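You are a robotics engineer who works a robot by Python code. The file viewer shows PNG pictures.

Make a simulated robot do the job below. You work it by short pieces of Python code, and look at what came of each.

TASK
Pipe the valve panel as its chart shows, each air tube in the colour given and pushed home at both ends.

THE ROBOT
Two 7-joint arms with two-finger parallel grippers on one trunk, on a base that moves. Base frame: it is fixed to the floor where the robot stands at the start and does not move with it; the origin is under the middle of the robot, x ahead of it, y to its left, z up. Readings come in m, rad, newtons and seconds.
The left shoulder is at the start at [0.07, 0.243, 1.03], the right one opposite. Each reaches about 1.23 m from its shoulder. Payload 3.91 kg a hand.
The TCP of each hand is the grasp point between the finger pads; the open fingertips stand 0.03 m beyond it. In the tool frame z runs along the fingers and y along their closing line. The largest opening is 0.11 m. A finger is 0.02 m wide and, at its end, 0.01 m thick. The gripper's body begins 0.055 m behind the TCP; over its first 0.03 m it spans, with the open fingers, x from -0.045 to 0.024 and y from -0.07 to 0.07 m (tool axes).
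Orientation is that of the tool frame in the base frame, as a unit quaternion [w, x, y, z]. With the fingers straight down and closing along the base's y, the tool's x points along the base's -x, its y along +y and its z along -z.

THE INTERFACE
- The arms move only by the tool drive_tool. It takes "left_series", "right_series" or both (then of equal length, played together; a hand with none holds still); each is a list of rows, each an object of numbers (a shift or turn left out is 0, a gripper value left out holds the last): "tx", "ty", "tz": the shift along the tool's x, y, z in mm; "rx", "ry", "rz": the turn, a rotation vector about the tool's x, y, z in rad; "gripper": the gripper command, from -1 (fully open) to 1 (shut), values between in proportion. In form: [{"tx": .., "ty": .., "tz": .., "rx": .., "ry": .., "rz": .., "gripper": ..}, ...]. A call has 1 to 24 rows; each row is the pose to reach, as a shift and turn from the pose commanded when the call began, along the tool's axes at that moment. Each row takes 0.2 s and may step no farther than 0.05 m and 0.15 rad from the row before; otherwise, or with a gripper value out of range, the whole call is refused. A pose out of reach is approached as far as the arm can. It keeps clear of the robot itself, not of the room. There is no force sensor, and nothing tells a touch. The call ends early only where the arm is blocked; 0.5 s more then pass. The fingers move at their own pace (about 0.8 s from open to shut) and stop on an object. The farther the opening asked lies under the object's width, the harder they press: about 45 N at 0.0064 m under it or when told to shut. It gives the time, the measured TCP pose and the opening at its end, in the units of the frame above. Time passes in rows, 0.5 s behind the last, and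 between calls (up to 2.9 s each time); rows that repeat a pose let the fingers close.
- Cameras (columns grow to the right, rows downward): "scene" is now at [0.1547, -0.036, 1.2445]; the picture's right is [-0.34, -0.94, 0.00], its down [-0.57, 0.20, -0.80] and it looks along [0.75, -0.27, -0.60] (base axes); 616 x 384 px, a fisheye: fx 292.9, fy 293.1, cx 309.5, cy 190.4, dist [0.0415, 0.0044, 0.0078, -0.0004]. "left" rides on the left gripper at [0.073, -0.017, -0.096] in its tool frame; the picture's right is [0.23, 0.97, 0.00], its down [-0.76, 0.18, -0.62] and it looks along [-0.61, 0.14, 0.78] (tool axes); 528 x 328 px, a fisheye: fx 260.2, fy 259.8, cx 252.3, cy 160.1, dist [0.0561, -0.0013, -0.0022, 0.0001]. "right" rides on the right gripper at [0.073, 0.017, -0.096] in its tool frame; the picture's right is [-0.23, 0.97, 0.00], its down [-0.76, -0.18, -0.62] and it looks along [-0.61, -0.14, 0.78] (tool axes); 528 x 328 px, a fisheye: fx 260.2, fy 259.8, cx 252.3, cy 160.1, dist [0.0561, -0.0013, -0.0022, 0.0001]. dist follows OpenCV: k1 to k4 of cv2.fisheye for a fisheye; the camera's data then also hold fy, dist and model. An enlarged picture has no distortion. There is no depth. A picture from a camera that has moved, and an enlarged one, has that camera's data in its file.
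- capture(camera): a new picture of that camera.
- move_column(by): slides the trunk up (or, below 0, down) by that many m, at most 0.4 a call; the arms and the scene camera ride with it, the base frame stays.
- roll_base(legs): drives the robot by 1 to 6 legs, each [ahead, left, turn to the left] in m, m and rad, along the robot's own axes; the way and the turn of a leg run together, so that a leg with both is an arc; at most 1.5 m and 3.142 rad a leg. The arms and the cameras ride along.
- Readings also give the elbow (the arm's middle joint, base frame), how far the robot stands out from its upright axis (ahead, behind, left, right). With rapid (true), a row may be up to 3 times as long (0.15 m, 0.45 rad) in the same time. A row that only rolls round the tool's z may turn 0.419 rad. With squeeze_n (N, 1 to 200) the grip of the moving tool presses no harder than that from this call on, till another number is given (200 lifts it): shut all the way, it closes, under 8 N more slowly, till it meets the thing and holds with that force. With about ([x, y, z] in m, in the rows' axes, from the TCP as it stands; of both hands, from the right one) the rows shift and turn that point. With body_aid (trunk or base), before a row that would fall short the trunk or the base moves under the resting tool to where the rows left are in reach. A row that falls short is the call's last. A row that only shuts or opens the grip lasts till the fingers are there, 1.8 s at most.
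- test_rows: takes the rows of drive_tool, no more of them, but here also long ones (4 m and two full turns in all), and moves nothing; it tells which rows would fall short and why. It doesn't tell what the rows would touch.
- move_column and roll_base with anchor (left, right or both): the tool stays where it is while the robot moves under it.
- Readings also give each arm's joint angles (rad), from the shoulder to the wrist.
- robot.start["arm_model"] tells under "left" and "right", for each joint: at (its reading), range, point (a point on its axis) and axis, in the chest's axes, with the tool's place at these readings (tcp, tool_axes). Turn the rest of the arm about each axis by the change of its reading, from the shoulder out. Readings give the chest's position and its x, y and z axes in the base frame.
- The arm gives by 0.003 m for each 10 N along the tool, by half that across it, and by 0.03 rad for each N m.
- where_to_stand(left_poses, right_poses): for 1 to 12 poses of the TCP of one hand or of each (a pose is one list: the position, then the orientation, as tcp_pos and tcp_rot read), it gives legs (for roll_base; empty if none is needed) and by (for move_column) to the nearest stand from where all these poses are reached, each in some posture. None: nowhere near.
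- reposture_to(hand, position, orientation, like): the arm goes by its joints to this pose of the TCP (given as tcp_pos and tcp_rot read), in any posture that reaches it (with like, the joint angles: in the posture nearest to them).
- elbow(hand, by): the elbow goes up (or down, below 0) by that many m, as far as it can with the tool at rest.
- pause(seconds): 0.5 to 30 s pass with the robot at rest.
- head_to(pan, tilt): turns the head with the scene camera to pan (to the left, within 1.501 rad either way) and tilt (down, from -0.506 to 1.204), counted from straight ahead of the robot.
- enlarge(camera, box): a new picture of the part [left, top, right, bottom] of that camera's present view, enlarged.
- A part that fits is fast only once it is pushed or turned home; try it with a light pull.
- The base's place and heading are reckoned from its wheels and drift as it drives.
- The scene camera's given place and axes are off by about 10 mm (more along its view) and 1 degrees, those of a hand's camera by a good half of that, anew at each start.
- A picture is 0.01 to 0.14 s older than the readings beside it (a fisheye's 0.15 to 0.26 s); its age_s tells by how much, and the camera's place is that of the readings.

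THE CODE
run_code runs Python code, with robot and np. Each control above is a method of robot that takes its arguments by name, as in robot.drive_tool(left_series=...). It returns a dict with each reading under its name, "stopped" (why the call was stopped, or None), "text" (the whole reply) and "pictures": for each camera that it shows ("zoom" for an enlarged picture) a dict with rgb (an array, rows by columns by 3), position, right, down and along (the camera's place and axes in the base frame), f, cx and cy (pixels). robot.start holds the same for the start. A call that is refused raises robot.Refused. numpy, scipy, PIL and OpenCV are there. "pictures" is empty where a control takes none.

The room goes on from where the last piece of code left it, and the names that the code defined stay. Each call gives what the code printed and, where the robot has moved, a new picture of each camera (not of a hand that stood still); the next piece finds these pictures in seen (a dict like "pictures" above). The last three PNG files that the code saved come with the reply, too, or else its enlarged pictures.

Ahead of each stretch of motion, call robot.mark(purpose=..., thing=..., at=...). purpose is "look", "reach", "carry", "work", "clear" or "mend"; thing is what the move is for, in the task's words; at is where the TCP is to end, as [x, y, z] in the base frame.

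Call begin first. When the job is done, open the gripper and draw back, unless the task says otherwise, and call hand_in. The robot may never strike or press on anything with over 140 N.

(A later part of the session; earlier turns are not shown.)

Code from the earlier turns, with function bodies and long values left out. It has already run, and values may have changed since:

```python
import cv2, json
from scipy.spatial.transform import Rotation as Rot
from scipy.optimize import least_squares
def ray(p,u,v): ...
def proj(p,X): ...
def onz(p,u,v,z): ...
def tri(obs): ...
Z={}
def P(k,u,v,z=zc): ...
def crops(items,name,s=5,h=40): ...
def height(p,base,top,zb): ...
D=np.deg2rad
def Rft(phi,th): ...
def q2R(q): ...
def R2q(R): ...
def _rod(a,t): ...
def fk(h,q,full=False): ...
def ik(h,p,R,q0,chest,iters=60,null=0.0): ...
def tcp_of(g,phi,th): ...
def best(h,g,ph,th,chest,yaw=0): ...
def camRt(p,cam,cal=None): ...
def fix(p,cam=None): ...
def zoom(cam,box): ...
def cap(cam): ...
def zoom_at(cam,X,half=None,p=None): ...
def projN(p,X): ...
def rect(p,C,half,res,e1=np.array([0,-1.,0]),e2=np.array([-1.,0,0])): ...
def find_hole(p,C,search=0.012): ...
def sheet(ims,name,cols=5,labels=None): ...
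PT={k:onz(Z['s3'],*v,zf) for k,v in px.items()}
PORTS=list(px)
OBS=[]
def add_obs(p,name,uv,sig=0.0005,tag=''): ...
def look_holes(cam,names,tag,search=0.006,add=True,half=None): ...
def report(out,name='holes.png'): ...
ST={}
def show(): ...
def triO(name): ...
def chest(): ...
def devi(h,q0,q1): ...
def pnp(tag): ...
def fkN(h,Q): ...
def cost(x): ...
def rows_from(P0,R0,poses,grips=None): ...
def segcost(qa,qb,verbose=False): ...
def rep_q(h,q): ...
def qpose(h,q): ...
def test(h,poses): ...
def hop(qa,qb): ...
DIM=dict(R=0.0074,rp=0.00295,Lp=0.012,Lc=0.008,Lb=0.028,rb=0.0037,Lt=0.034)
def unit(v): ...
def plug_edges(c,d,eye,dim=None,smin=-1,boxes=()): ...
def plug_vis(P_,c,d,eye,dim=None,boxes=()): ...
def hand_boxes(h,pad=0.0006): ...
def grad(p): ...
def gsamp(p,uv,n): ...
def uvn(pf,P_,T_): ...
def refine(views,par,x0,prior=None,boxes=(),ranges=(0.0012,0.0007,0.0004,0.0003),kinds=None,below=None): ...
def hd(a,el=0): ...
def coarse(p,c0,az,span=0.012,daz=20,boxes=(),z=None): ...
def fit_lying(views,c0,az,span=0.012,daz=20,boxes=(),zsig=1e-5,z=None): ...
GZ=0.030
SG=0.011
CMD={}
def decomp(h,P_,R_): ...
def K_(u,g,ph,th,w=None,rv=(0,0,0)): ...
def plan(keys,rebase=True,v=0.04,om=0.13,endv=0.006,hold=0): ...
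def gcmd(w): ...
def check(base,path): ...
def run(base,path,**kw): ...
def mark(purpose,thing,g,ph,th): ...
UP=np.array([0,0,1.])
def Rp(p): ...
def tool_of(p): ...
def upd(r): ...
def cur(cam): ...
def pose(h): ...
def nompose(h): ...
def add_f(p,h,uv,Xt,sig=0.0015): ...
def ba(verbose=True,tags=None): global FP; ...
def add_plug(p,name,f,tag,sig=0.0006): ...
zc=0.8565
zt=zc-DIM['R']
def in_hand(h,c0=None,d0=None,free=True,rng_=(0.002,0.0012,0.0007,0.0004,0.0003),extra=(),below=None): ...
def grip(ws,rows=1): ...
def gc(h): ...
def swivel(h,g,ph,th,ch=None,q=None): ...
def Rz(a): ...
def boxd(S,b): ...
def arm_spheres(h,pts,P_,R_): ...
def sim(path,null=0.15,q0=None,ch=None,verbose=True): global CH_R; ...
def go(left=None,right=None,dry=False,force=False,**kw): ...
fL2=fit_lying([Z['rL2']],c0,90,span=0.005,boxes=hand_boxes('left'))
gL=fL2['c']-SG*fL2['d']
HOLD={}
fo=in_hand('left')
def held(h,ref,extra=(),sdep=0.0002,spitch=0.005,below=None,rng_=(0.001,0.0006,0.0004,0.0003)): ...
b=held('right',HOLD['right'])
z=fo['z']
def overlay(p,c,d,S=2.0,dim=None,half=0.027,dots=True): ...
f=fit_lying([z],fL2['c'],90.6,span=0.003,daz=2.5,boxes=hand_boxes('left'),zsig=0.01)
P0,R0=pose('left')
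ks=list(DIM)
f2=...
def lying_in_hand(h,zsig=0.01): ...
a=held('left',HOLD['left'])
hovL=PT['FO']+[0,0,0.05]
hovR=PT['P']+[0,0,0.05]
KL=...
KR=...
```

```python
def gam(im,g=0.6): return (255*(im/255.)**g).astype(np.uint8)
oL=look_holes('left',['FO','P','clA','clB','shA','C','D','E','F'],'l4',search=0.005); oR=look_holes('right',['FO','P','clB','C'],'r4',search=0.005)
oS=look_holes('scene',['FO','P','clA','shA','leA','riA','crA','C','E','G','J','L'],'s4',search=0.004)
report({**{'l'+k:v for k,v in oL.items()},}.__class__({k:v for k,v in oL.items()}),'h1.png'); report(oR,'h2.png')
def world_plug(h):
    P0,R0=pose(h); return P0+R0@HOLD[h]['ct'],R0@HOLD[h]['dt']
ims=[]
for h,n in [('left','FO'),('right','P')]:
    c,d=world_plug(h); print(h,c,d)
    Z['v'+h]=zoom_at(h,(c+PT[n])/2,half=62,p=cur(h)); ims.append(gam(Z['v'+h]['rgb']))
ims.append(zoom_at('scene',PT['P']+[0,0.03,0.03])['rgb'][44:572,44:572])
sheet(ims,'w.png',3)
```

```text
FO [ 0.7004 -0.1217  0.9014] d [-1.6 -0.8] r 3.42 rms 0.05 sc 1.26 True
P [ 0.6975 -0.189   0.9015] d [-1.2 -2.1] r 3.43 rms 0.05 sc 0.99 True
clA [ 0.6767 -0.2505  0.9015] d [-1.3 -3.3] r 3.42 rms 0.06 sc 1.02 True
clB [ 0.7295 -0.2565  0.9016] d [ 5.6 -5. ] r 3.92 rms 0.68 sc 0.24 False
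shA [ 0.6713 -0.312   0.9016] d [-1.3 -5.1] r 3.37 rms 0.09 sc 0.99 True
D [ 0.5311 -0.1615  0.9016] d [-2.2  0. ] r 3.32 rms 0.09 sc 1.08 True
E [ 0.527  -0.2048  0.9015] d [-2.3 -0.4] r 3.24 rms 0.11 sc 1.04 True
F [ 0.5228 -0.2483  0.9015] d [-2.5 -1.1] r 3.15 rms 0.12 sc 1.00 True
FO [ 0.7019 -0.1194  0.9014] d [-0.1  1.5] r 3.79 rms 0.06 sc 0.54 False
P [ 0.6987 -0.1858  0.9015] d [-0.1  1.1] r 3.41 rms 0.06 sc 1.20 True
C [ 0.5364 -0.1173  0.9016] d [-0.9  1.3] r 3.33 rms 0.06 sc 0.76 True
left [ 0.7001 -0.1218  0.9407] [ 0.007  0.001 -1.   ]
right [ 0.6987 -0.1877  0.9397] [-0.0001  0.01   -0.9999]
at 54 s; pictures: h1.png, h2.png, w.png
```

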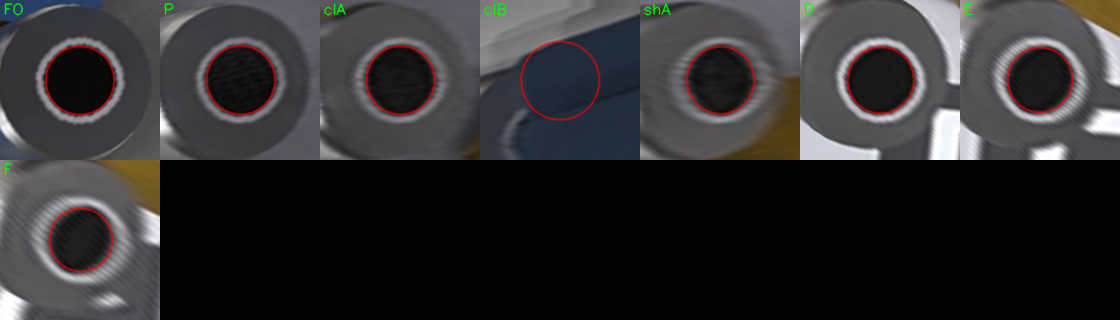

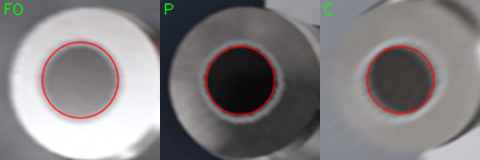

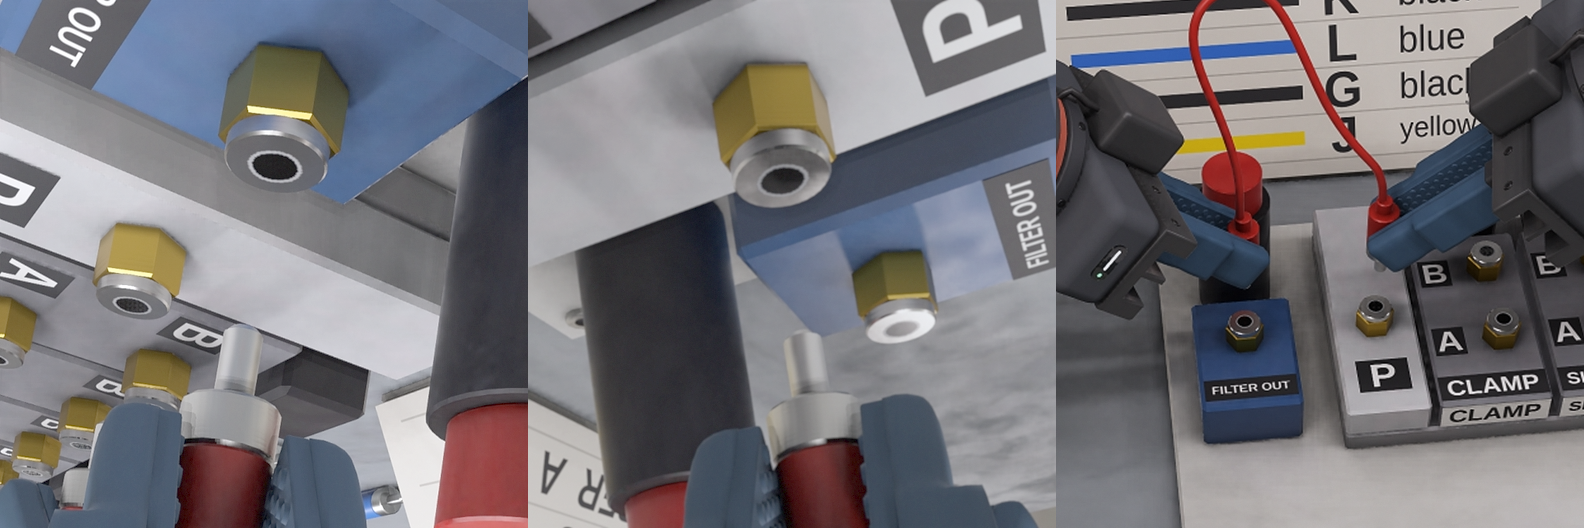

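```python
add_obs(oR['FO']['z'],'FO',oR['FO']['uv'],0.0006,'r4')
for ob_ in OBS:
    if ob_['tag'] in('l4','r4','s3','s4'): ob_['sig']=0.0002 if ob_['cam']=='scene' else 0.0005
ba()
REG={}
def fix(p,cam=None):
    cam=cam or p['cam']; R,t=camRt(p,cam); key=(cam,tuple(np.round(p['position'],4)),tuple(np.round(p['along'],4)))
    if key in REG: dR,dt=REG[key]; R=dR@R; t=t+dt
    o=dict(p); o.update(position=t,right=R[:,0],down=R[:,1],along=R[:,2]); return o
def rkey(p): return (p['cam'],tuple(np.round(p['position'],4)),tuple(np.round(p['along'],4)))
def pose(h):
    p=cur(h); P_,R_=tool_of(p)
    if rkey(p) in REG:
        dR,dt=REG[rkey(p)]; t=camRt(p,h)[1]; return t+dt+dR@(P_-t),dR@R_
    return P_,R_
FREE=set(PORTS); NTAG=[10]
def register(cam,names=None,search=0.004,maxd=None,add=True,st=0.0009,sr=0.0015,quiet=False):
    p0=cur(cam); REG.pop(rkey(p0),None); names=[n for n in (names or PORTS) if n in FREE]
    pf=fix(p0); maxd=maxd or (9 if cam=='scene' else 0.33)
    names=[n for n in names if np.linalg.norm(PT[n]-pf['position'])<maxd]
    o=look_holes(cam,names,'',search,add=False)
    o={n:f for n,f in o.items() if f['score']>0.45 and f['rms']<0.00014 and 0.0030<f['r']<0.0039}
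    if not o: print(cam,'no holes'); return o
    R,t=camRt(p0,cam); sg=0.0002 if cam=='scene' else 0.0004
    for it in range(3):
        ns=list(o); B=np.array([unit([(o[n]['uv'][0]-o[n]['z']['cx'])/o[n]['z']['f'],(o[n]['uv'][1]-o[n]['z']['cy'])/o[n]['z']['f'],1]) for n in ns]); X=np.array([PT[n] for n in ns])
        def res(x):
            v=(X-t-x[:3])@(Rot.from_rotvec(x[3:]).as_matrix()@R); return np.r_[((v/np.linalg.norm(v,axis=1)[:,None]-B)/sg).ravel(),x[:3]/st,x[3:]/sr]
        s=least_squares(res,np.zeros(6),x_scale=0.001,loss='soft_l1',f_scale=2); e=np.linalg.norm(s.fun[:-6].reshape(-1,3),axis=1)
        if e.max()>4 and len(ns)>2: o.pop(ns[int(e.argmax())])
        else: break
    REG[rkey(p0)]=(Rot.from_rotvec(s.x[3:]).as_matrix(),s.x[:3]); sd=np.sqrt(np.diag(np.linalg.inv(s.jac.T@s.jac)))
    if not quiet: print(' reg',cam,ns if len(ns)<7 else len(ns),(s.x*1000).round(1),'sd',(sd[:3]*1000).round(2),'res',round(float(e.max()),1))
    if add:
        NTAG[0]+=1
        for n,f in o.items(): add_obs(f['z'],n,f['uv'],sg,'t%d'%NTAG[0])
    return o
for c_ in['scene','left','right']: register(c_,add=False)
ims=[]
for h,n in [('left','FO'),('right','P')]:
    c,d=world_plug(h); zs=zoom_at('scene',c-0.011*d,p=cur('scene'))
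    print(h,'c-hole',((c-PT[n])*1000).round(2),d)
    f=held(h,HOLD[h]); print('  own',((f['c']-PT[n])*1000).round(2),f['d']); ims+=[overlay(f['z'],f['c'],f['d'],1.2),overlay(zs,f['c'],f['d'],1.2)]
    Z['s'+h]=zs; Z['f'+h]=f
sheet([gam(i,0.7) for i in ims],'w.png',2)
```

```text
scene [ 0.37 -2.63  8.22  3.8  -0.51 -0.73] sd [1.15 0.89 0.96 1.07 1.48 1.17]
left [ 0.73 -2.9   2.48  6.95  0.68  2.9 ] sd [0.36 0.27 0.45 1.72 2.22 1.39]
right [-2.66  5.17 -0.29 -5.2   5.55 -5.  ] sd [0.23 0.24 0.44 1.42 1.32 1.24]
('s0', 'scene') 20 [-0.01  0.06  0.13  0.28  0.07 -0.12] rms mrad 0.11
('s1', 'scene') 20 [-0.86 -0.19  0.42  0.25 -0.46  0.18] rms mrad 0.08
('r1', 'right') 11 [-0.35  0.09 -0.04  0.34  0.51  0.42] rms mrad 0.09
('s2', 'scene') 20 [ 0.47  0.3   0.   -0.03  0.34 -0.28] rms mrad 0.09
('r2', 'right') 9 [ 0.56  1.18  0.24  0.79 -0.52  0.41] rms mrad 0.11
('r3', 'right') 2 [-1.   -0.93  0.4  -0.44  0.23 -0.45] rms mrad 0.05
('s3', 'scene') 19 [ 0.34  0.03 -0.54 -0.34  0.06  0.02] rms mrad 0.13
('l4', 'left') 7 [ 1.34 -0.35 -0.42  0.1   0.7   0.52] rms mrad 0.16
('r4', 'right') 3 [-0.23  0.05 -0.07  0.16  0.13 -0.06] rms mrad 0.09
('s4', 'scene') 12 [-0.14 -0.14 -0.15 -0.08 -0.13  0.35] rms mrad 0.13
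fingers [-0.4396  1.0151] [0.4 3.6 0.5 1.2 0.3 0.8 0.9 0.6 0.9 1.  1.3 0.5 0.4 1.6]
C [ 0.5368 -0.1183  0.9021] P [ 0.6981 -0.1865  0.902 ] sd [0.47 0.46 0.49]
 reg scene 18 [ 0.2  0.2 -0.  -0.1  0.1 -0.3] sd [0.42 0.46 0.46] res 1.5
 reg left 7 [ 1.4 -0.4 -0.5  0.1  1.1  0.3] sd [0.2  0.12 0.16] res 0.6
 reg right ['C', 'FO', 'P'] [-0.2  0.  -0.1  0.   0.3 -0.3] sd [0.27 0.17 0.25] res 0.3
left c-hole [ 0.23 -1.62 38.26] [ 0.0059  0.0011 -1.    ]
left held: c [ 7.63 -0.04 40.45] tip [15.76 -0.24 48.59] pitch 44.9 yaw -1.0 med 0.80 [51]
  own [-0.16 -1.73 37.5 ] [-0.0185 -0.0046 -0.9998]
right c-hole [ 0.39 -1.17 37.61] [-0.0003  0.01   -0.9999]
right held: c [ 7.66 -0.09 36.43] tip [15.7  -0.25 44.65] pitch 44.4 yaw -0.8 med 0.65 [39]
  own [ 0.64 -1.23 38.28] [ 0.0187  0.0054 -0.9998]
at 54 s; pictures: w.png
```

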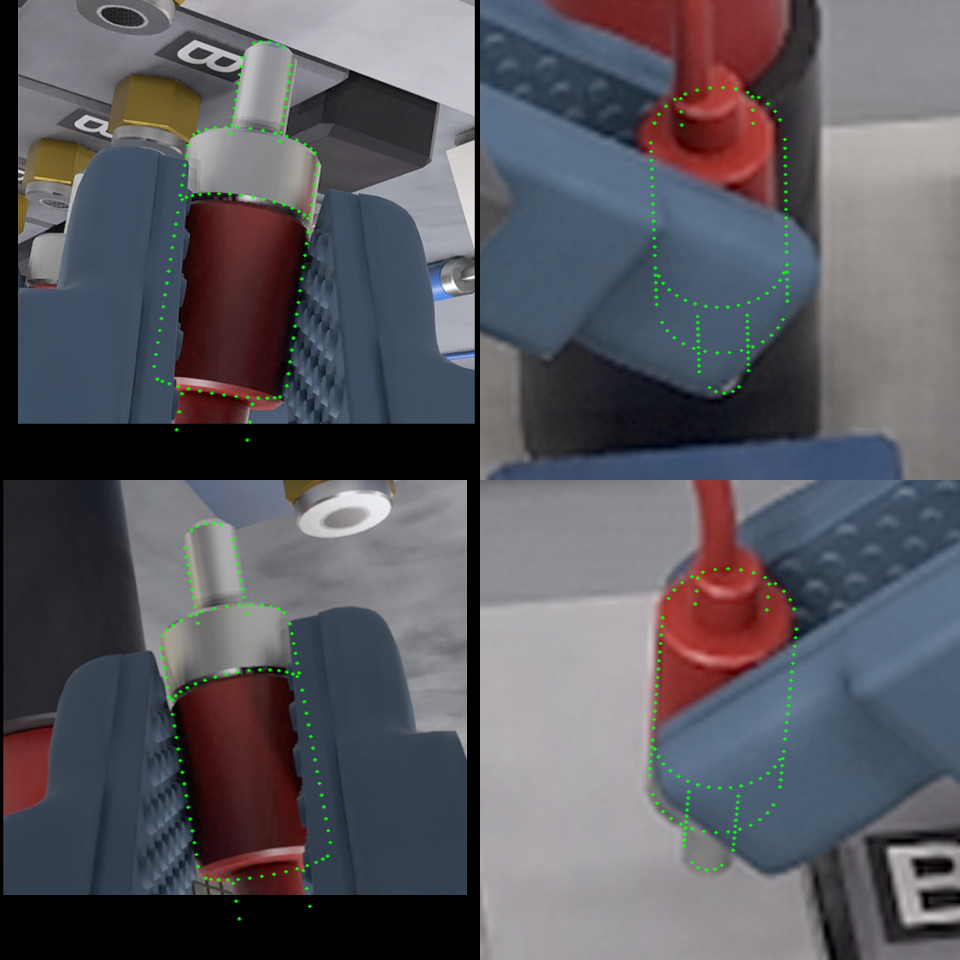

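```python
def held(h,ref,extra=(),sdep=0.0004,spitch=0.01,below=None,rng_=(0.001,0.0006,0.0004,0.0003),kinds=None):
    P0,R0=pose(h); ct,dt=ref['ct'],ref['dt']; z=zoom_at(h,P0+R0@(ct-0.011*dt),half=48,p=cur(h)); a0=np.arctan2(dt[0],dt[2]); nt=np.array([dt[2],0,-dt[0]])
    def par(x): return P0+R0@x[:3],R0@np.array([np.sin(x[3])*np.cos(x[4]),np.sin(x[4]),np.cos(x[3])*np.cos(x[4])]),None
    f=refine([z,*extra],par,[ct[0],0,ct[2],a0,0],prior=lambda x:np.r_[(x[:3]-ct)@nt/sdep*5,(x[:3]-ct)@dt/0.003,x[1]/0.002,(x[3]-a0)/spitch*10,x[4]/0.003*10],boxes=hand_boxes(h,0.0003),ranges=rng_,kinds=kinds or [1,2,3,4,5,6,7],below=below)
    f['ct']=f['x'][:3]; f['dt']=R0.T@f['d']; f['z']=z; f['tipt']=f['ct']+DIM['Lp']*f['dt']; f['views']=[z,*extra]
    print(h,'held: c',(f['ct']*1000).round(2),'below %.2f'%((f['ct']-[0,0,GZ])@np.array([-707.1,0,707.1])),'pitch %.1f yaw %.1f'%tuple(np.rad2deg(f['x'][3:])),'med %.2f'%f['med'],f['n'])
    return f
ims=[]
for h,n,ref in [('left','FO',dict(ct=np.array([8.3,0,39.2])/1000,dt=HOLD['left']['dt'])),('right','P',HOLD['right'])]:
    f=held(h,ref,extra=[Z['s'+h]],sdep=0.005); print('  c-hole',((f['c']-PT[n])*1000).round(2),'tip',((f['c']+DIM['Lp']*f['d']-PT[n])*1000).round(2),f['d'])
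    ims+=[overlay(f['z'],f['c'],f['d'],1.2),overlay(Z['s'+h],f['c'],f['d'],1.2)]; Z['f'+h]=f
sheet([gam(i,0.7) for i in ims],'w.png',2)
```

```text
left held: c [ 8.19 -0.14 39.32] below 0.80 pitch 45.0 yaw 0.0 med 0.76 [48, 6]
  c-hole [-0.52 -0.59 37.9 ] tip [-0.54 -0.6  26.4 ] [-0.0014 -0.0006 -1.    ]
right held: c [ 7.45 -0.23 36.99] below -0.33 pitch 44.4 yaw -0.0 med 0.54 [40, 24]
  c-hole [ 0.91 -0.75 38.03] tip [ 0.98 -0.65 26.53] [ 0.0057  0.0085 -0.9999]
at 54 s; pictures: w.png
```

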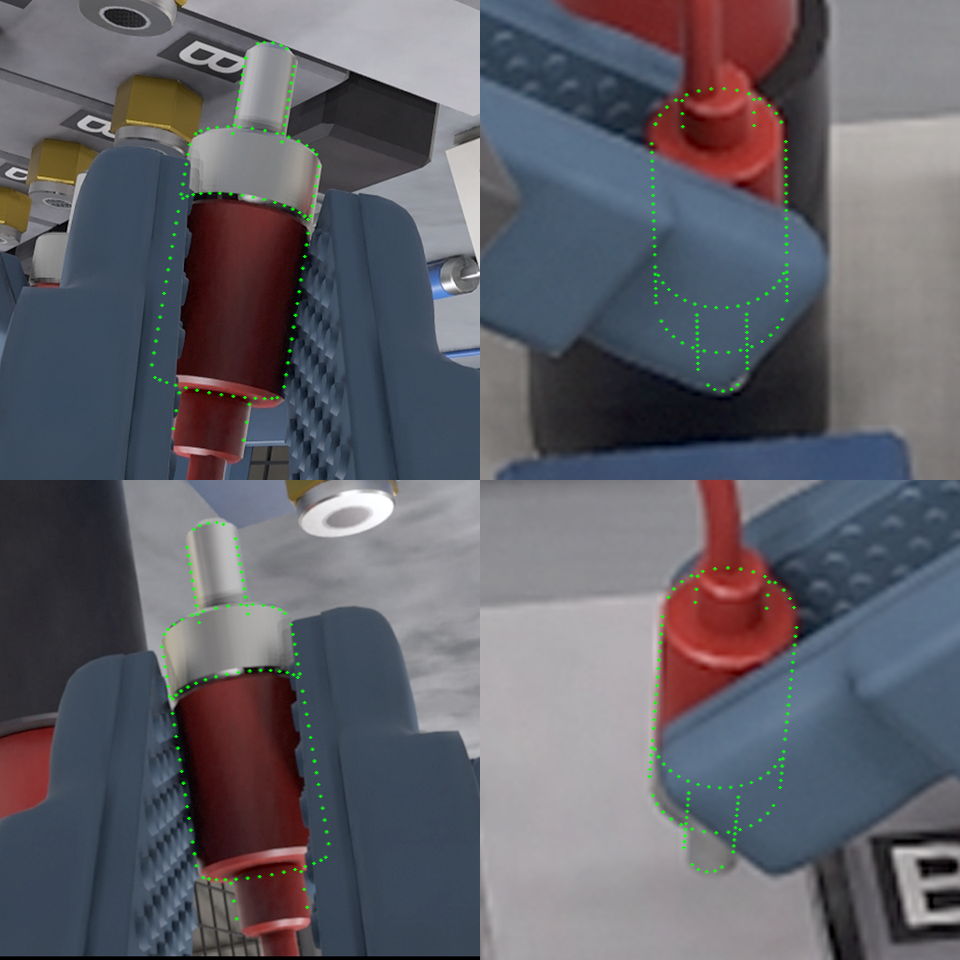

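```python
HOLD['left']=Z['fleft']; HOLD['right']=Z['fright']
def aim(h,port,height,u=1,ph=None,w=None,off=(0,0,0)):
    H_=HOLD[h]; ph=decomp(h,*pose(h))[1] if ph is None else ph
    th=np.rad2deg(np.arctan2(H_['dt'][0],H_['dt'][2]))-90; R_=Rft(ph,th); tipt=H_['ct']+DIM['Lp']*H_['dt']
    return K_(u,PT[port]+[0,0,height]+np.array(off)-R_@tipt+GZ*R_[:,2],ph,th,w)
def hole_here(h,port):
    z=zoom_at(h,PT[port],p=cur(h)); return z,find_hole(z,PT[port],0.003)
def tip_err(h,port):
    c,d=world_plug(h); e=c+DIM['Lp']*d-PT[port]; P0,R0=pose(h); y=R0[:,1]; bk=np.cross(UP,y)
    print(' ',h,port,'tip-hole: side %.2f back %.2f up %.2f'%(e@y*1e3,e@bk*1e3,e[2]*1e3)); return e
kL=aim('left','FO',0.002); kR=aim('right','P',0.002)
mark('carry','red air tube',kR['g'],kR['ph'],kR['th'])
go(left=[kL],right=[kR],v=0.012,endv=0.003,hold=1)
for c_ in['left','right']: register(c_)
ims=[]
for h,n in [('left','FO'),('right','P')]:
    tip_err(h,n); c,d=world_plug(h); z=zoom_at(h,c,p=cur(h)); ims.append(overlay(z,c+0.012*d,d,1.3,half=0.018,dots=False))
    pf=fix(z); 
sheet([gam(i,0.7) for i in ims],'w.png',2)
```

```text
sim 6 {'r panel': (0.039, 4)}
  left rows 6 err mm [-0.4 -0.3 -0.2] mrad [ 1. -4.  0.] w 0.0134 q [ 1.15  0.57 -1.59  1.87  1.16 -0.65 -0.02]
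  right rows 6 err mm [0.6 1.4 0.2] mrad [ 0. -3.  1.] w 0.0133 q [ 1.21  1.07 -1.67  1.96  1.7  -0.53 -0.66]
 reg left ['D', 'E', 'FO', 'clA'] [-0.5  1.1  1.2 -0.4 -0.3 -1.3] sd [0.23 0.14 0.17] res 0.3
 reg right ['C', 'D', 'P', 'clB'] [-0.3 -0.9  0.8 -0.7  1.  -1. ] sd [0.26 0.1  0.17] res 2.0
  left FO tip-hole: side -0.62 back 0.85 up 3.06
  right P tip-hole: side -0.38 back -0.53 up 2.84
at 55 s; pictures: scene, right, left, w.png
```

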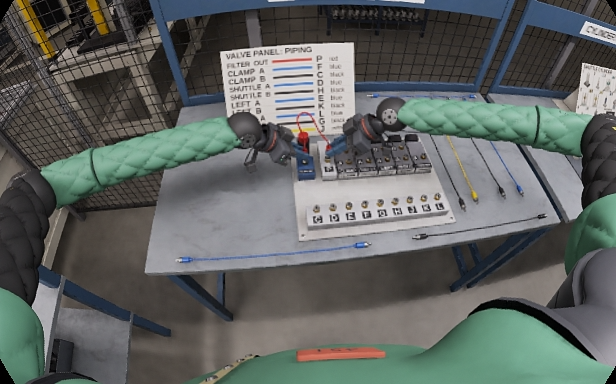

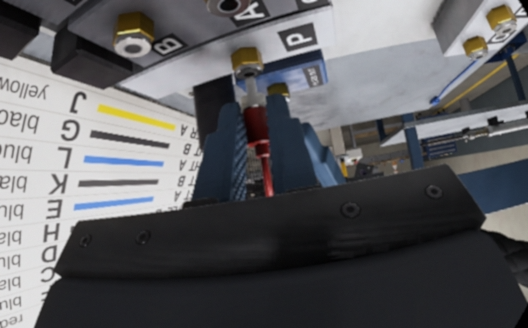

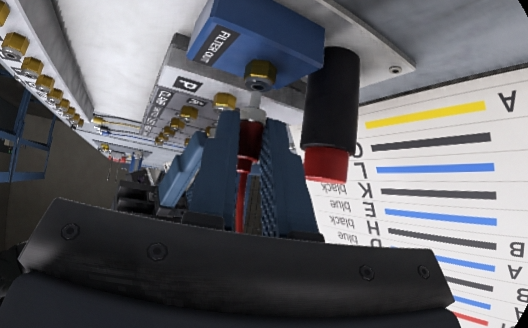

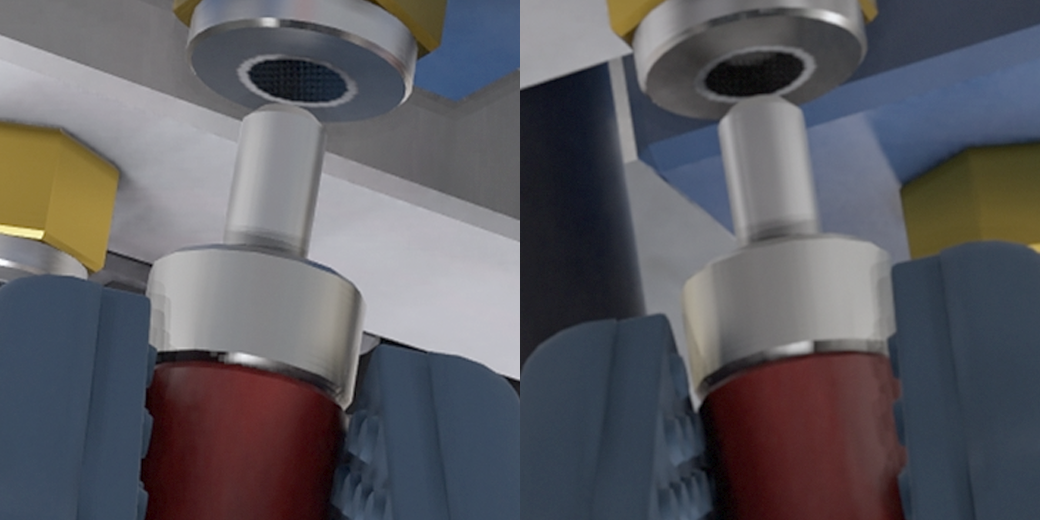

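```python
mark('work','red air tube',aim('right','P',-0.004)['g'],kR['ph'],kR['th'])
go(left=[aim('left','FO',0.0018,0.4),aim('left','FO',-0.004)],right=[aim('right','P',0.0018,0.4),aim('right','P',-0.004)],v=0.002,endv=0.002,hold=1)
def view_ins(pairs,reg=True,name='w.png'):
    ims=[]
    for h,n in pairs:
        if reg: register(h,[k for k in PORTS if k not in [b for a,b in pairs]])
        f=held(h,HOLD[h],sdep=0.0002,below=PT[n][2]+0.002,kinds=[1,3,4,6]); tip_err(h,n)
        print('   slip',((f['ct']-HOLD[h]['ct'])@HOLD[h]['dt']*1000).round(2))
        c,d=world_plug(h); z=zoom_at(h,c,p=cur(h)); ims.append(overlay(z,c+0.008*d,d,1.3,half=0.02,dots=False))
    sheet([gam(i,0.7) for i in ims],name,2)
view_ins([('left','FO'),('right','P')])
```

```text
sim 6 {'r panel': (0.033, 4)}
  left rows 6 err mm [-1.  -1.   0.8] mrad [-6.  2. -5.] w 0.0134 q [ 1.16  0.57 -1.61  1.86  1.18 -0.63 -0.04]
  right rows 6 err mm [ 0.4 -1.2  0.3] mrad [ 4. -8. -1.] w 0.0133 q [ 1.21  1.07 -1.69  1.95  1.71 -0.52 -0.67]
 reg left ['E', 'clA'] [ 1.3  0.4  0.2 -0.7 -3.2  0.3] sd [0.4  0.25 0.36] res 0.7
left held: c [ 7.76  0.08 38.88] below 0.80 pitch 44.9 yaw -0.0 med 0.29 [18]
  left FO tip-hole: side 0.18 back -1.00 up -2.67
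   slip -0.62
 reg right ['C', 'D', 'clA', 'clB'] [-0.9  1.1  0.6  0.4 -1.  -1.8] sd [0.12 0.09 0.14] res 1.2
right held: c [ 7.34 -0.95 36.88] below -0.33 pitch 44.4 yaw -0.0 med 0.45 [16]
  right P tip-hole: side -0.10 back -0.02 up -2.84
   slip -0.15
at 57 s; pictures: scene, right, left, w.png
```

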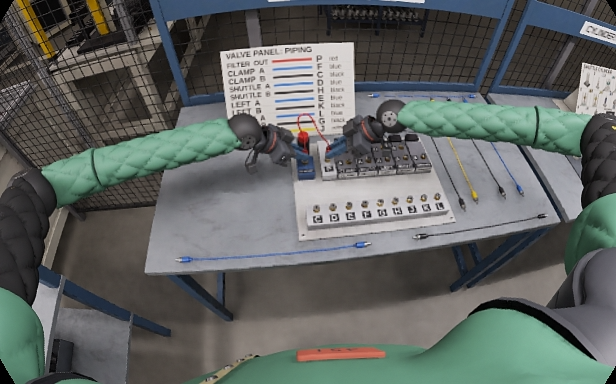

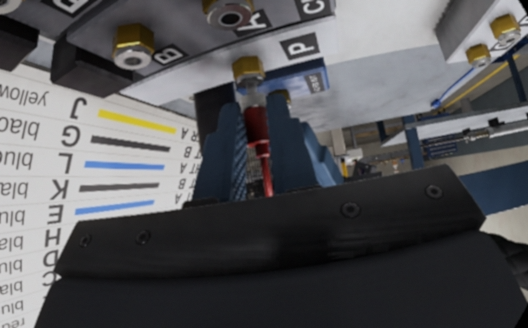

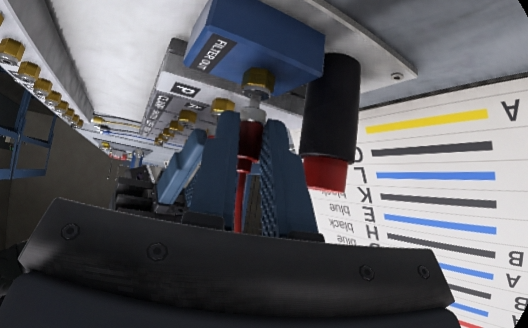

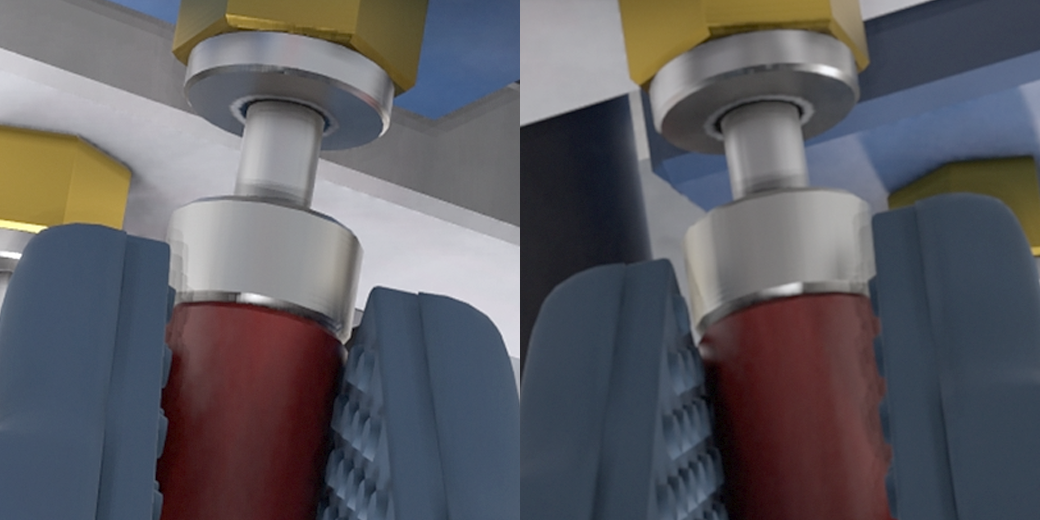

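```python
def shiftK(h,dv,u=1,w=None):
    g,ph,th,rv=decomp(h,*CMD[h]); return K_(u,g+np.array(dv),ph,th,w,rv)
kL=shiftK('left',[0,0,-0.012]); kR=shiftK('right',[0,0,-0.012])
mark('work','red air tube',kR['g'],kR['ph'],kR['th'])
go(left=[kL],right=[kR],rebase=False,v=0.003,endv=0.002,hold=1)
view_ins([('left','FO'),('right','P')])
```

```text
sim 7 {'l tower': (0.053, 5), 'r panel': (0.021, 5)}
  left rows 7 err mm [-1.  -0.9  4.7] mrad [-13.   0.  -7.] w 0.0134 q [ 1.15  0.57 -1.61  1.85  1.18 -0.62 -0.05]
  right rows 7 err mm [ 0.3 -0.1  3.6] mrad [ 5. -3. -4.] w 0.0133 q [ 1.2   1.06 -1.68  1.94  1.72 -0.51 -0.69]
 reg left ['E', 'clA'] [ 1.3  0.8  0.3 -0.4 -1.2  0.5] sd [0.4  0.25 0.35] res 0.4
left held: c [ 7.74  0.1  38.87] below 0.79 pitch 44.9 yaw -0.0 med 0.21 [18]
  left FO tip-hole: side 0.15 back -0.72 up -10.64
   slip -0.64
 reg right ['D', 'clA', 'clB'] [-0.4 -0.1  0.9  0.5 -2.  -0.5] sd [0.12 0.09 0.15] res 1.6
right held: c [ 7.28 -0.71 36.81] below -0.33 pitch 44.4 yaw 0.0 med 0.28 [12]
  right P tip-hole: side -0.15 back -0.12 up -11.24
   slip -0.25
at 58 s; pictures: scene, right, left, w.png
```

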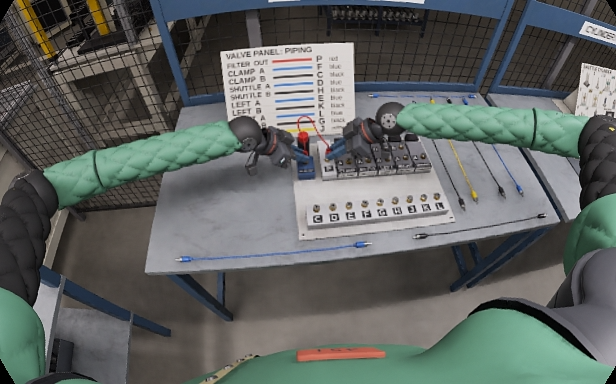

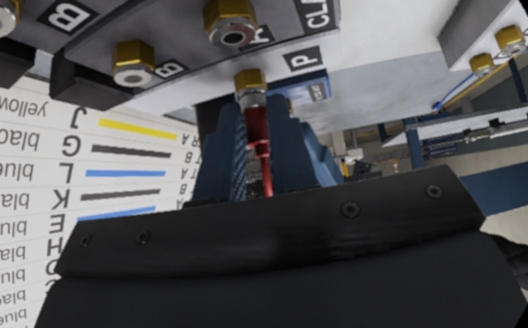

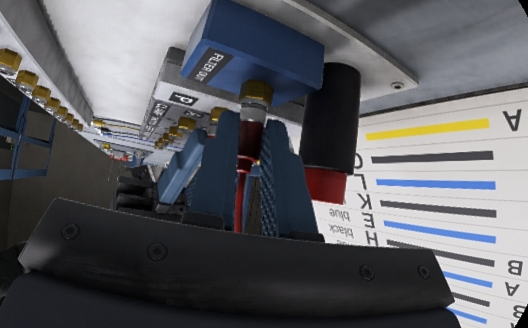

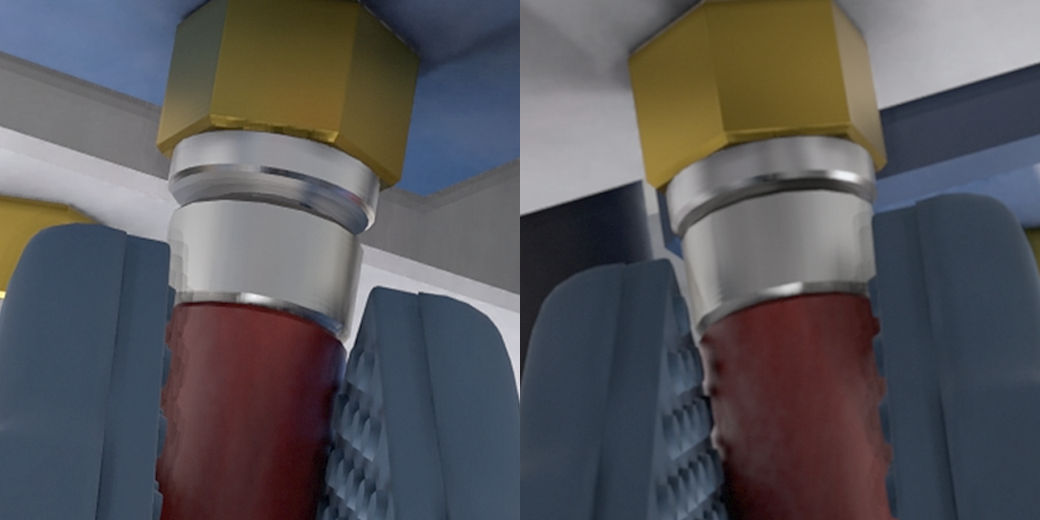

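```python
kL=shiftK('left',[0,0,-0.003]); kR=shiftK('right',[0,0,-0.003])
mark('work','red air tube',kR['g'],kR['ph'],kR['th'])
go(left=[kL],right=[kR],rebase=False,v=0.003,endv=0.002,hold=1)
view_ins([('left','FO'),('right','P')])
```

```text
sim 3 {'l tower': (0.051, 1), 'r panel': (0.018, 1)}
  left rows 3 err mm [-1.  -0.5  5.9] mrad [-15.  -3.  -5.] w 0.0134 q [ 1.14  0.57 -1.61  1.84  1.18 -0.62 -0.05]
  right rows 3 err mm [ 0.8 -0.5  6.7] mrad [ 8. -7. -4.] w 0.0133 q [ 1.19  1.06 -1.68  1.94  1.72 -0.51 -0.69]
 reg left ['clA'] [ 0.9  0.1  0.1 -0.1 -0.1  0.6] sd [0.4  0.89 0.4 ] res 0.1
left held: c [ 7.73 -0.21 38.86] below 0.80 pitch 44.9 yaw 0.0 med 0.22 [15]
  left FO tip-hole: side -0.24 back -1.11 up -12.70
   slip -0.65
 reg right ['D', 'clA', 'clB'] [-1.1  0.4  0.5  0.8 -0.3 -1. ] sd [0.11 0.09 0.14] res 1.0
right held: c [ 7.24 -0.6  36.76] below -0.33 pitch 44.4 yaw 0.0 med 0.42 [11]
  right P tip-hole: side -0.12 back -0.22 up -11.51
   slip -0.31
at 59 s; pictures: scene, w.png
```

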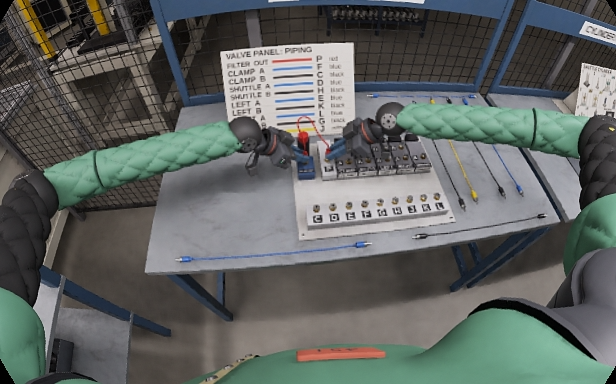

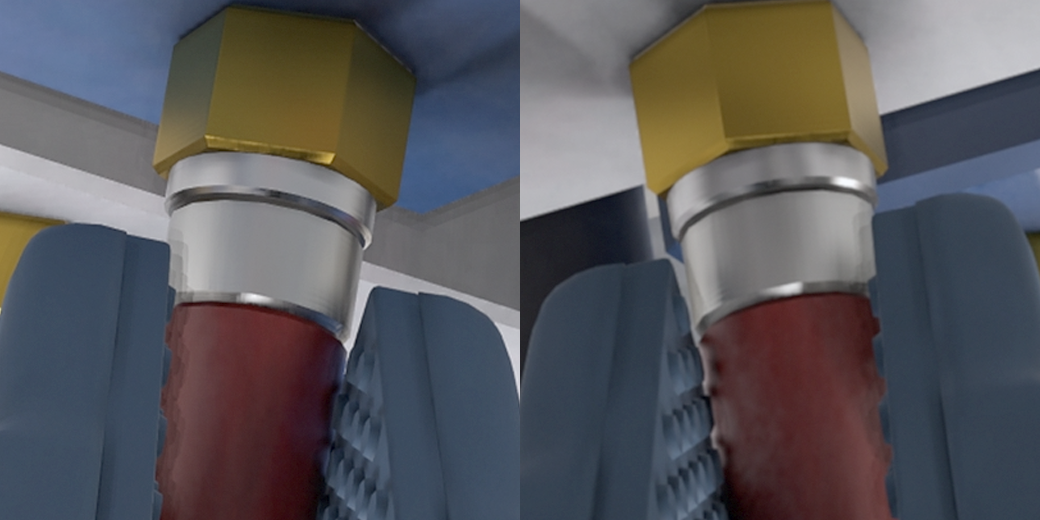

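```python
kL=shiftK('left',[0,0,0.0085]); kR=shiftK('right',[0,0,0.009])
mark('work','red air tube',kR['g'],kR['ph'],kR['th'])
go(left=[kL],right=[kR],rebase=False,v=0.005,endv=0.003,hold=1)
view_ins([('left','FO'),('right','P')])
```

```text
sim 5 {'l tower': (0.052, 0), 'r panel': (0.02, 0)}
  left rows 5 err mm [ 1.  -0.4 -2.6] mrad [-1.  8. -5.] w 0.0134 q [ 1.15  0.57 -1.61  1.85  1.18 -0.63 -0.04]
  right rows 5 err mm [ 0.6 -0.  -2.3] mrad [-3.  3. -2.] w 0.0133 q [ 1.2   1.06 -1.69  1.95  1.7  -0.52 -0.66]
left no holes
left held: c [ 7.73  0.09 38.86] below 0.80 pitch 44.9 yaw 0.0 med 0.28 [15]
  left FO tip-hole: side 0.55 back -0.60 up -13.13
   slip -0.66
 reg right ['D', 'clA', 'clB'] [-0.5  0.1  0.3  1.1 -0.6 -1. ] sd [0.11 0.09 0.15] res 1.8
right held: c [ 7.32 -0.93 36.85] below -0.33 pitch 44.4 yaw 0.0 med 0.43 [15]
  right P tip-hole: side -0.17 back -0.04 up -11.88
   slip -0.19
at 60 s; pictures: scene, w.png
```

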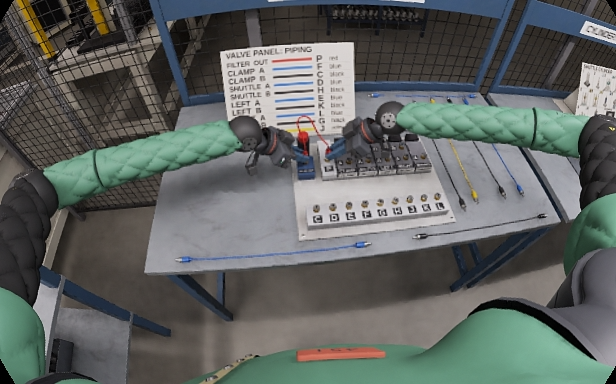

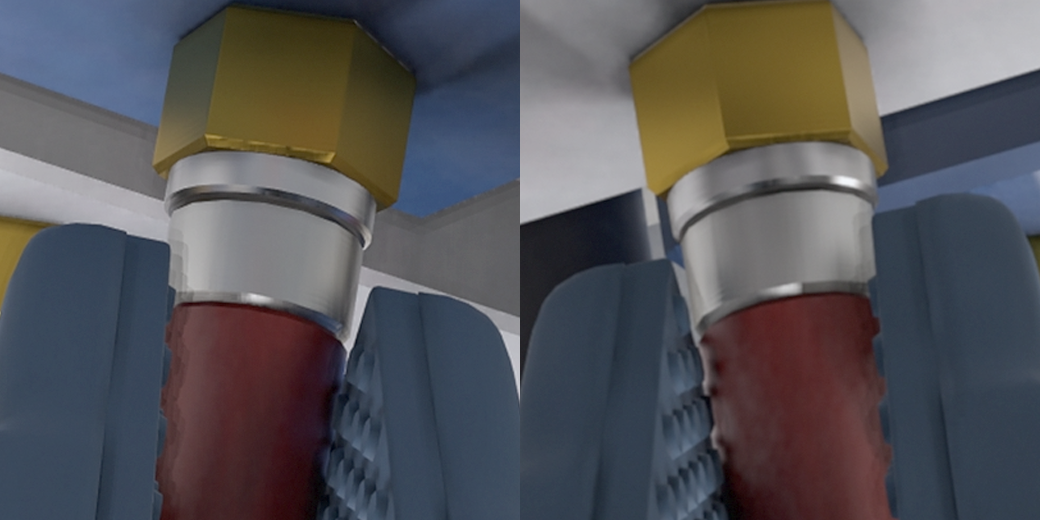

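```python
def backK(h,dist,u=1,w=None,up=0):
    g,ph,th,rv=decomp(h,*CMD[h]); return K_(u,g-dist*CMD[h][1][:,2]+[0,0,up],ph,th,w,rv)
def release(hs,w=0.028):
    robot.mark(purpose='clear',thing=THING,at=[float(x) for x in CMD[hs[0]][0]-0.04*CMD[hs[0]][1][:,2]])
    grip({h:w for h in hs})
THING='red air tube'
# measure the next tube while the hands still stand
register('scene',quiet=True); S=cur('scene')
def scene_plug(uv,az,span=0.012,daz=15):
    S=cur('scene'); c0=onz(fix(S),*uv,zc); z=zoom_at('scene',c0,p=S); f=fit_lying([z],c0+0.008*hd(D(az)),az,span,daz); f['g']=f['c']-SG*f['d']; print(' plug',f['c'],round(f['az'],1),'med %.2f'%f['med']); return f
bR=scene_plug((362,245),-96); bL=scene_plug((186,260),85)
pl=zoom_at('scene',bR['c']+[0.03,0.04,0],p=S,half=60); pf=fix(pl)
im=rect(pl,[0.46,-0.18,zt+0.005],0.1,0.0004)[0]
zg=zoom_at('scene',pose('right')[0]-0.07*pose('right')[1][:,2],p=S); im2=zg['rgb'].copy(); P0,R0=pose('right')
import itertools
for x,y,z in itertools.product((-0.045,0.024),(-0.06,0.06),(-0.055,-0.085)):
    u=projN(fix(zg),P0+R0@[x,y,z]); cv2.circle(im2,(int(u[0]),int(u[1])),3,(0,255,0) if z==-0.055 else (255,255,0),-1)
Lp_=fix(cur('left')); P0,R0=pose('left')
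for uv in [(55,200),(430,248)]:
    o_,d_=ray(Lp_,*uv); o_=R0.T@(o_-P0); d_=R0.T@d_; print(o_+d_*(-0.055-o_[2])/d_[2])
sheet(bR['ims']+bL['ims']+[im,im2],'w.png',2)
release(['left','right'])
go(left=[backK('left',0.04,up=0.005)],right=[backK('right',0.04,up=0.005)],rebase=False,v=0.02,endv=0.02)
FREE-={'FO','P'}
```

```text
plug [ 0.4278 -0.2286  0.8565] -95.8 med 0.49
 plug [0.474  0.2594 0.8565] 84.3 med 0.49
[ 0.0212 -0.0559 -0.055 ]
[ 0.0229  0.054  -0.055 ]
  left width 0.0285
  right width 0.0284
  sim 4 {'l left frame': (0.055, 3), 'r panel': (0.031, 0)}
  left rows 4 err mm [-1.2  0.6  0.5] mrad [-3. -2. -4.] w 0.0285 q [ 1.18  0.63 -1.59  1.92  1.21 -0.66 -0.05]
  right rows 4 err mm [-0.5 -0.3  0.3] mrad [ 6.  3. -4.] w 0.0284 q [ 1.23  1.13 -1.67  1.99  1.78 -0.56 -0.72]
at 62 s; pictures: scene, right, left, w.png
```

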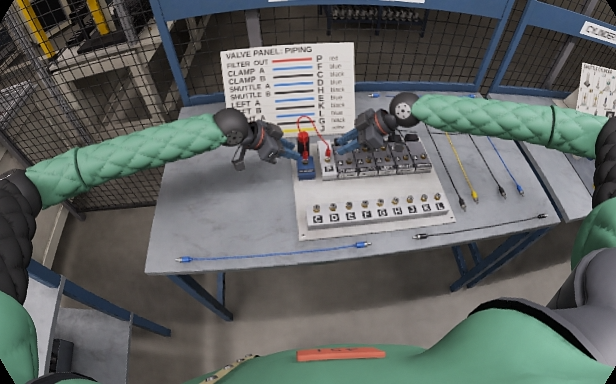

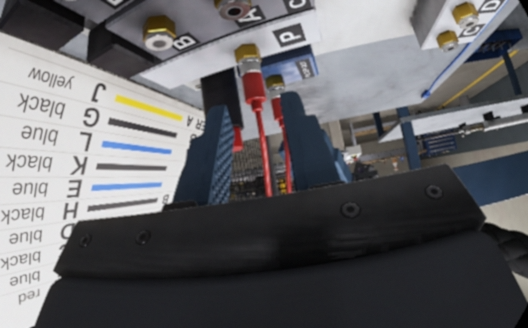

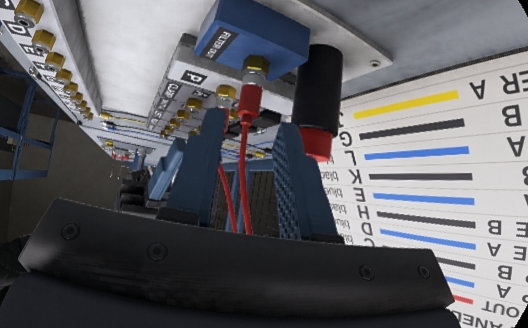

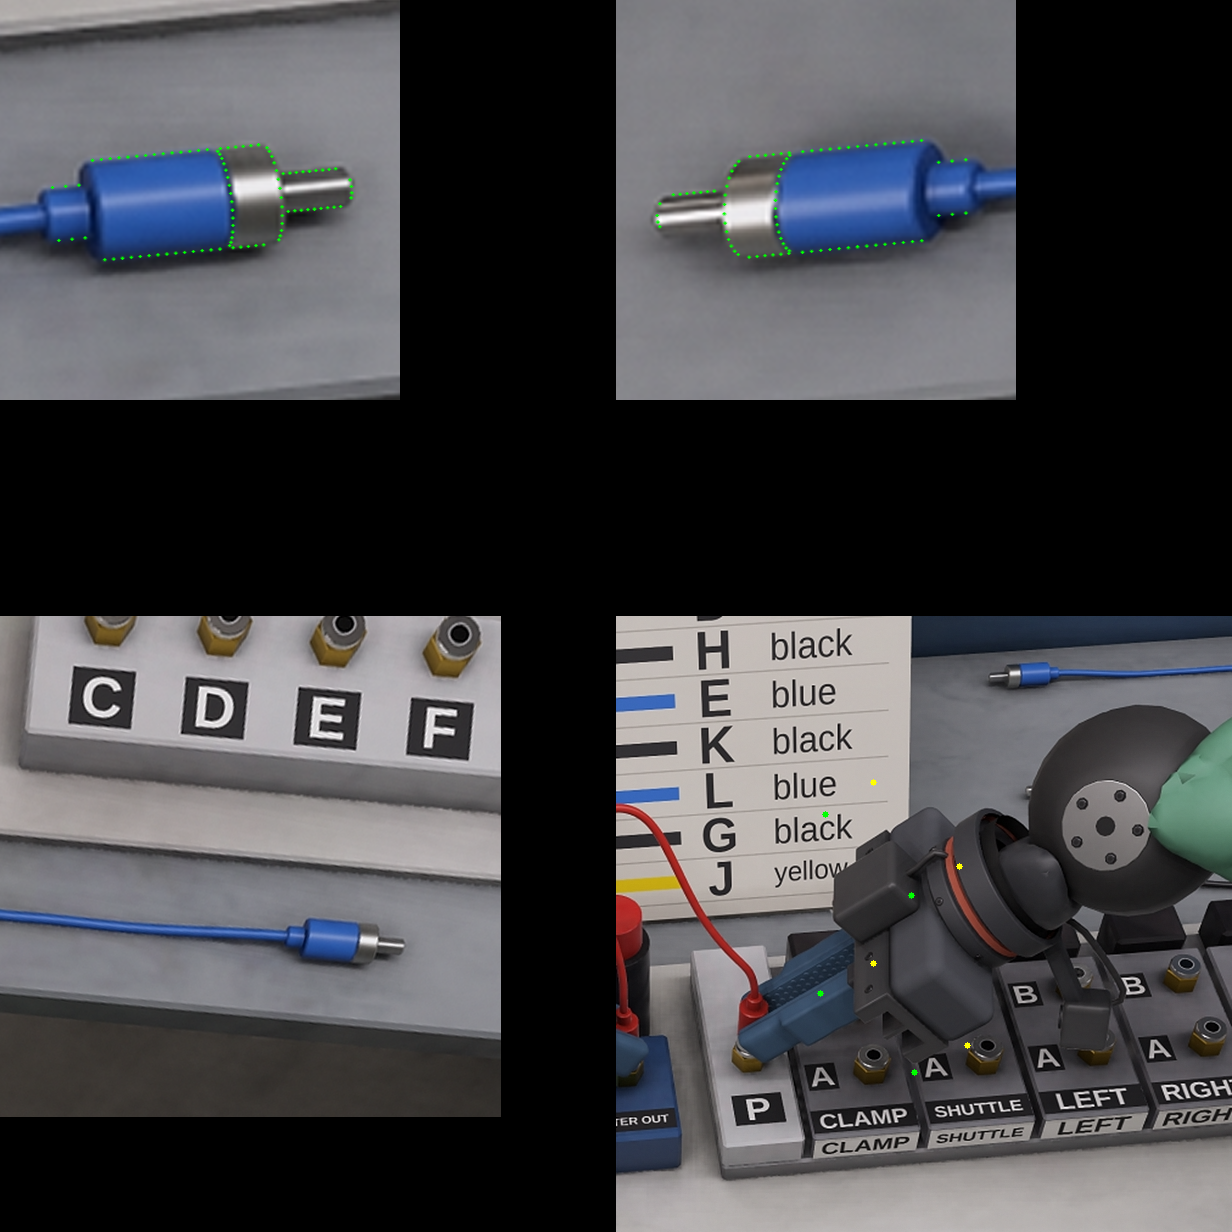

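```python
THING='blue air tube'
KR=[K_(0.45,[0.56,-0.24,1.02],-98,-5,0.036),K_(0.8,bR['g']+[0.005,0,0.08],bR['az'],40),K_(1,bR['g']+[0,0,0.03],bR['az'],45)]
KL=[K_(0.45,[0.62,0.06,1.04],95,-2,0.04),K_(1,bL['g']+[0.05,0.02,0.17],bL['az'],35)]
mark('reach',THING,bR['g'],bR['az'],45)
go(left=KL,right=KR); show()
def look_plug(h,c0,az,span=0.006,daz=10,zsig=1e-5):
    z=zoom_at(h,np.array(c0)-0.008*hd(D(az)),half=52,p=cur(h)); f=fit_lying([z],c0,az,span,daz,boxes=hand_boxes(h),zsig=zsig); f['g']=f['c']-SG*f['d']; f['z']=z
    print(' ',h,'sees plug',f['c'],round(f['az'],1),'med %.2f'%f['med'],f['n']); return f
register('right')
f=look_plug('right',bR['c'],bR['az']); f_=look_plug('right',bR['c'],bR['az'],zsig=0.01); sheet(f['ims']+f_['ims'],'w.png')
```

```text
sim 18 {'l margin': (0.17, 17), 'l left frame': (0.044, 3), 'r margin': (0.105, 13), 'r panel': (0.015, 17)}
  left rows 18 err mm [-0.2 -1.4 -2.7] mrad [-3.  7.  8.] w 0.0394 q [ 1.67  0.8  -2.05  2.36  1.27 -1.84 -0.08]
  right rows 18 err mm [-1.  -1.2 -1.8] mrad [-8. -3. -2.] w 0.0353 q [ 1.46  0.52 -2.23  2.26  1.3  -1.84  0.41]
left tcp [0.5209 0.2499 1.0484] g [0.5223 0.267  1.0237] w 0.0394 q [ 1.67  0.8  -2.05  2.36  1.27 -1.84 -0.08] elb [0.47 0.61 1.38]
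right tcp [ 0.43   -0.1978  0.9059] g [ 0.4279 -0.2191  0.8849] w 0.0353 q [ 1.46  0.52 -2.23  2.26  1.3  -1.84  0.41] elb [ 0.55 -0.49  1.28]
t 66.9 chest [0.0114, 0.0012, 1.3606] base [0.0019, 0.0001, 0.001] head [-0.201, 0.949]
 reg right ['E', 'F', 'G', 'H'] [ 0.1  1.8  0.8 -0.5 -0.2  1.5] sd [0.27 0.21 0.27] res 1.0
  right sees plug [ 0.4277 -0.2285  0.8565] -95.6 med 0.37 [80]
  right sees plug [ 0.4276 -0.2284  0.857 ] -95.6 med 0.35 [79]
at 67 s; pictures: scene, right, left, w.png
```

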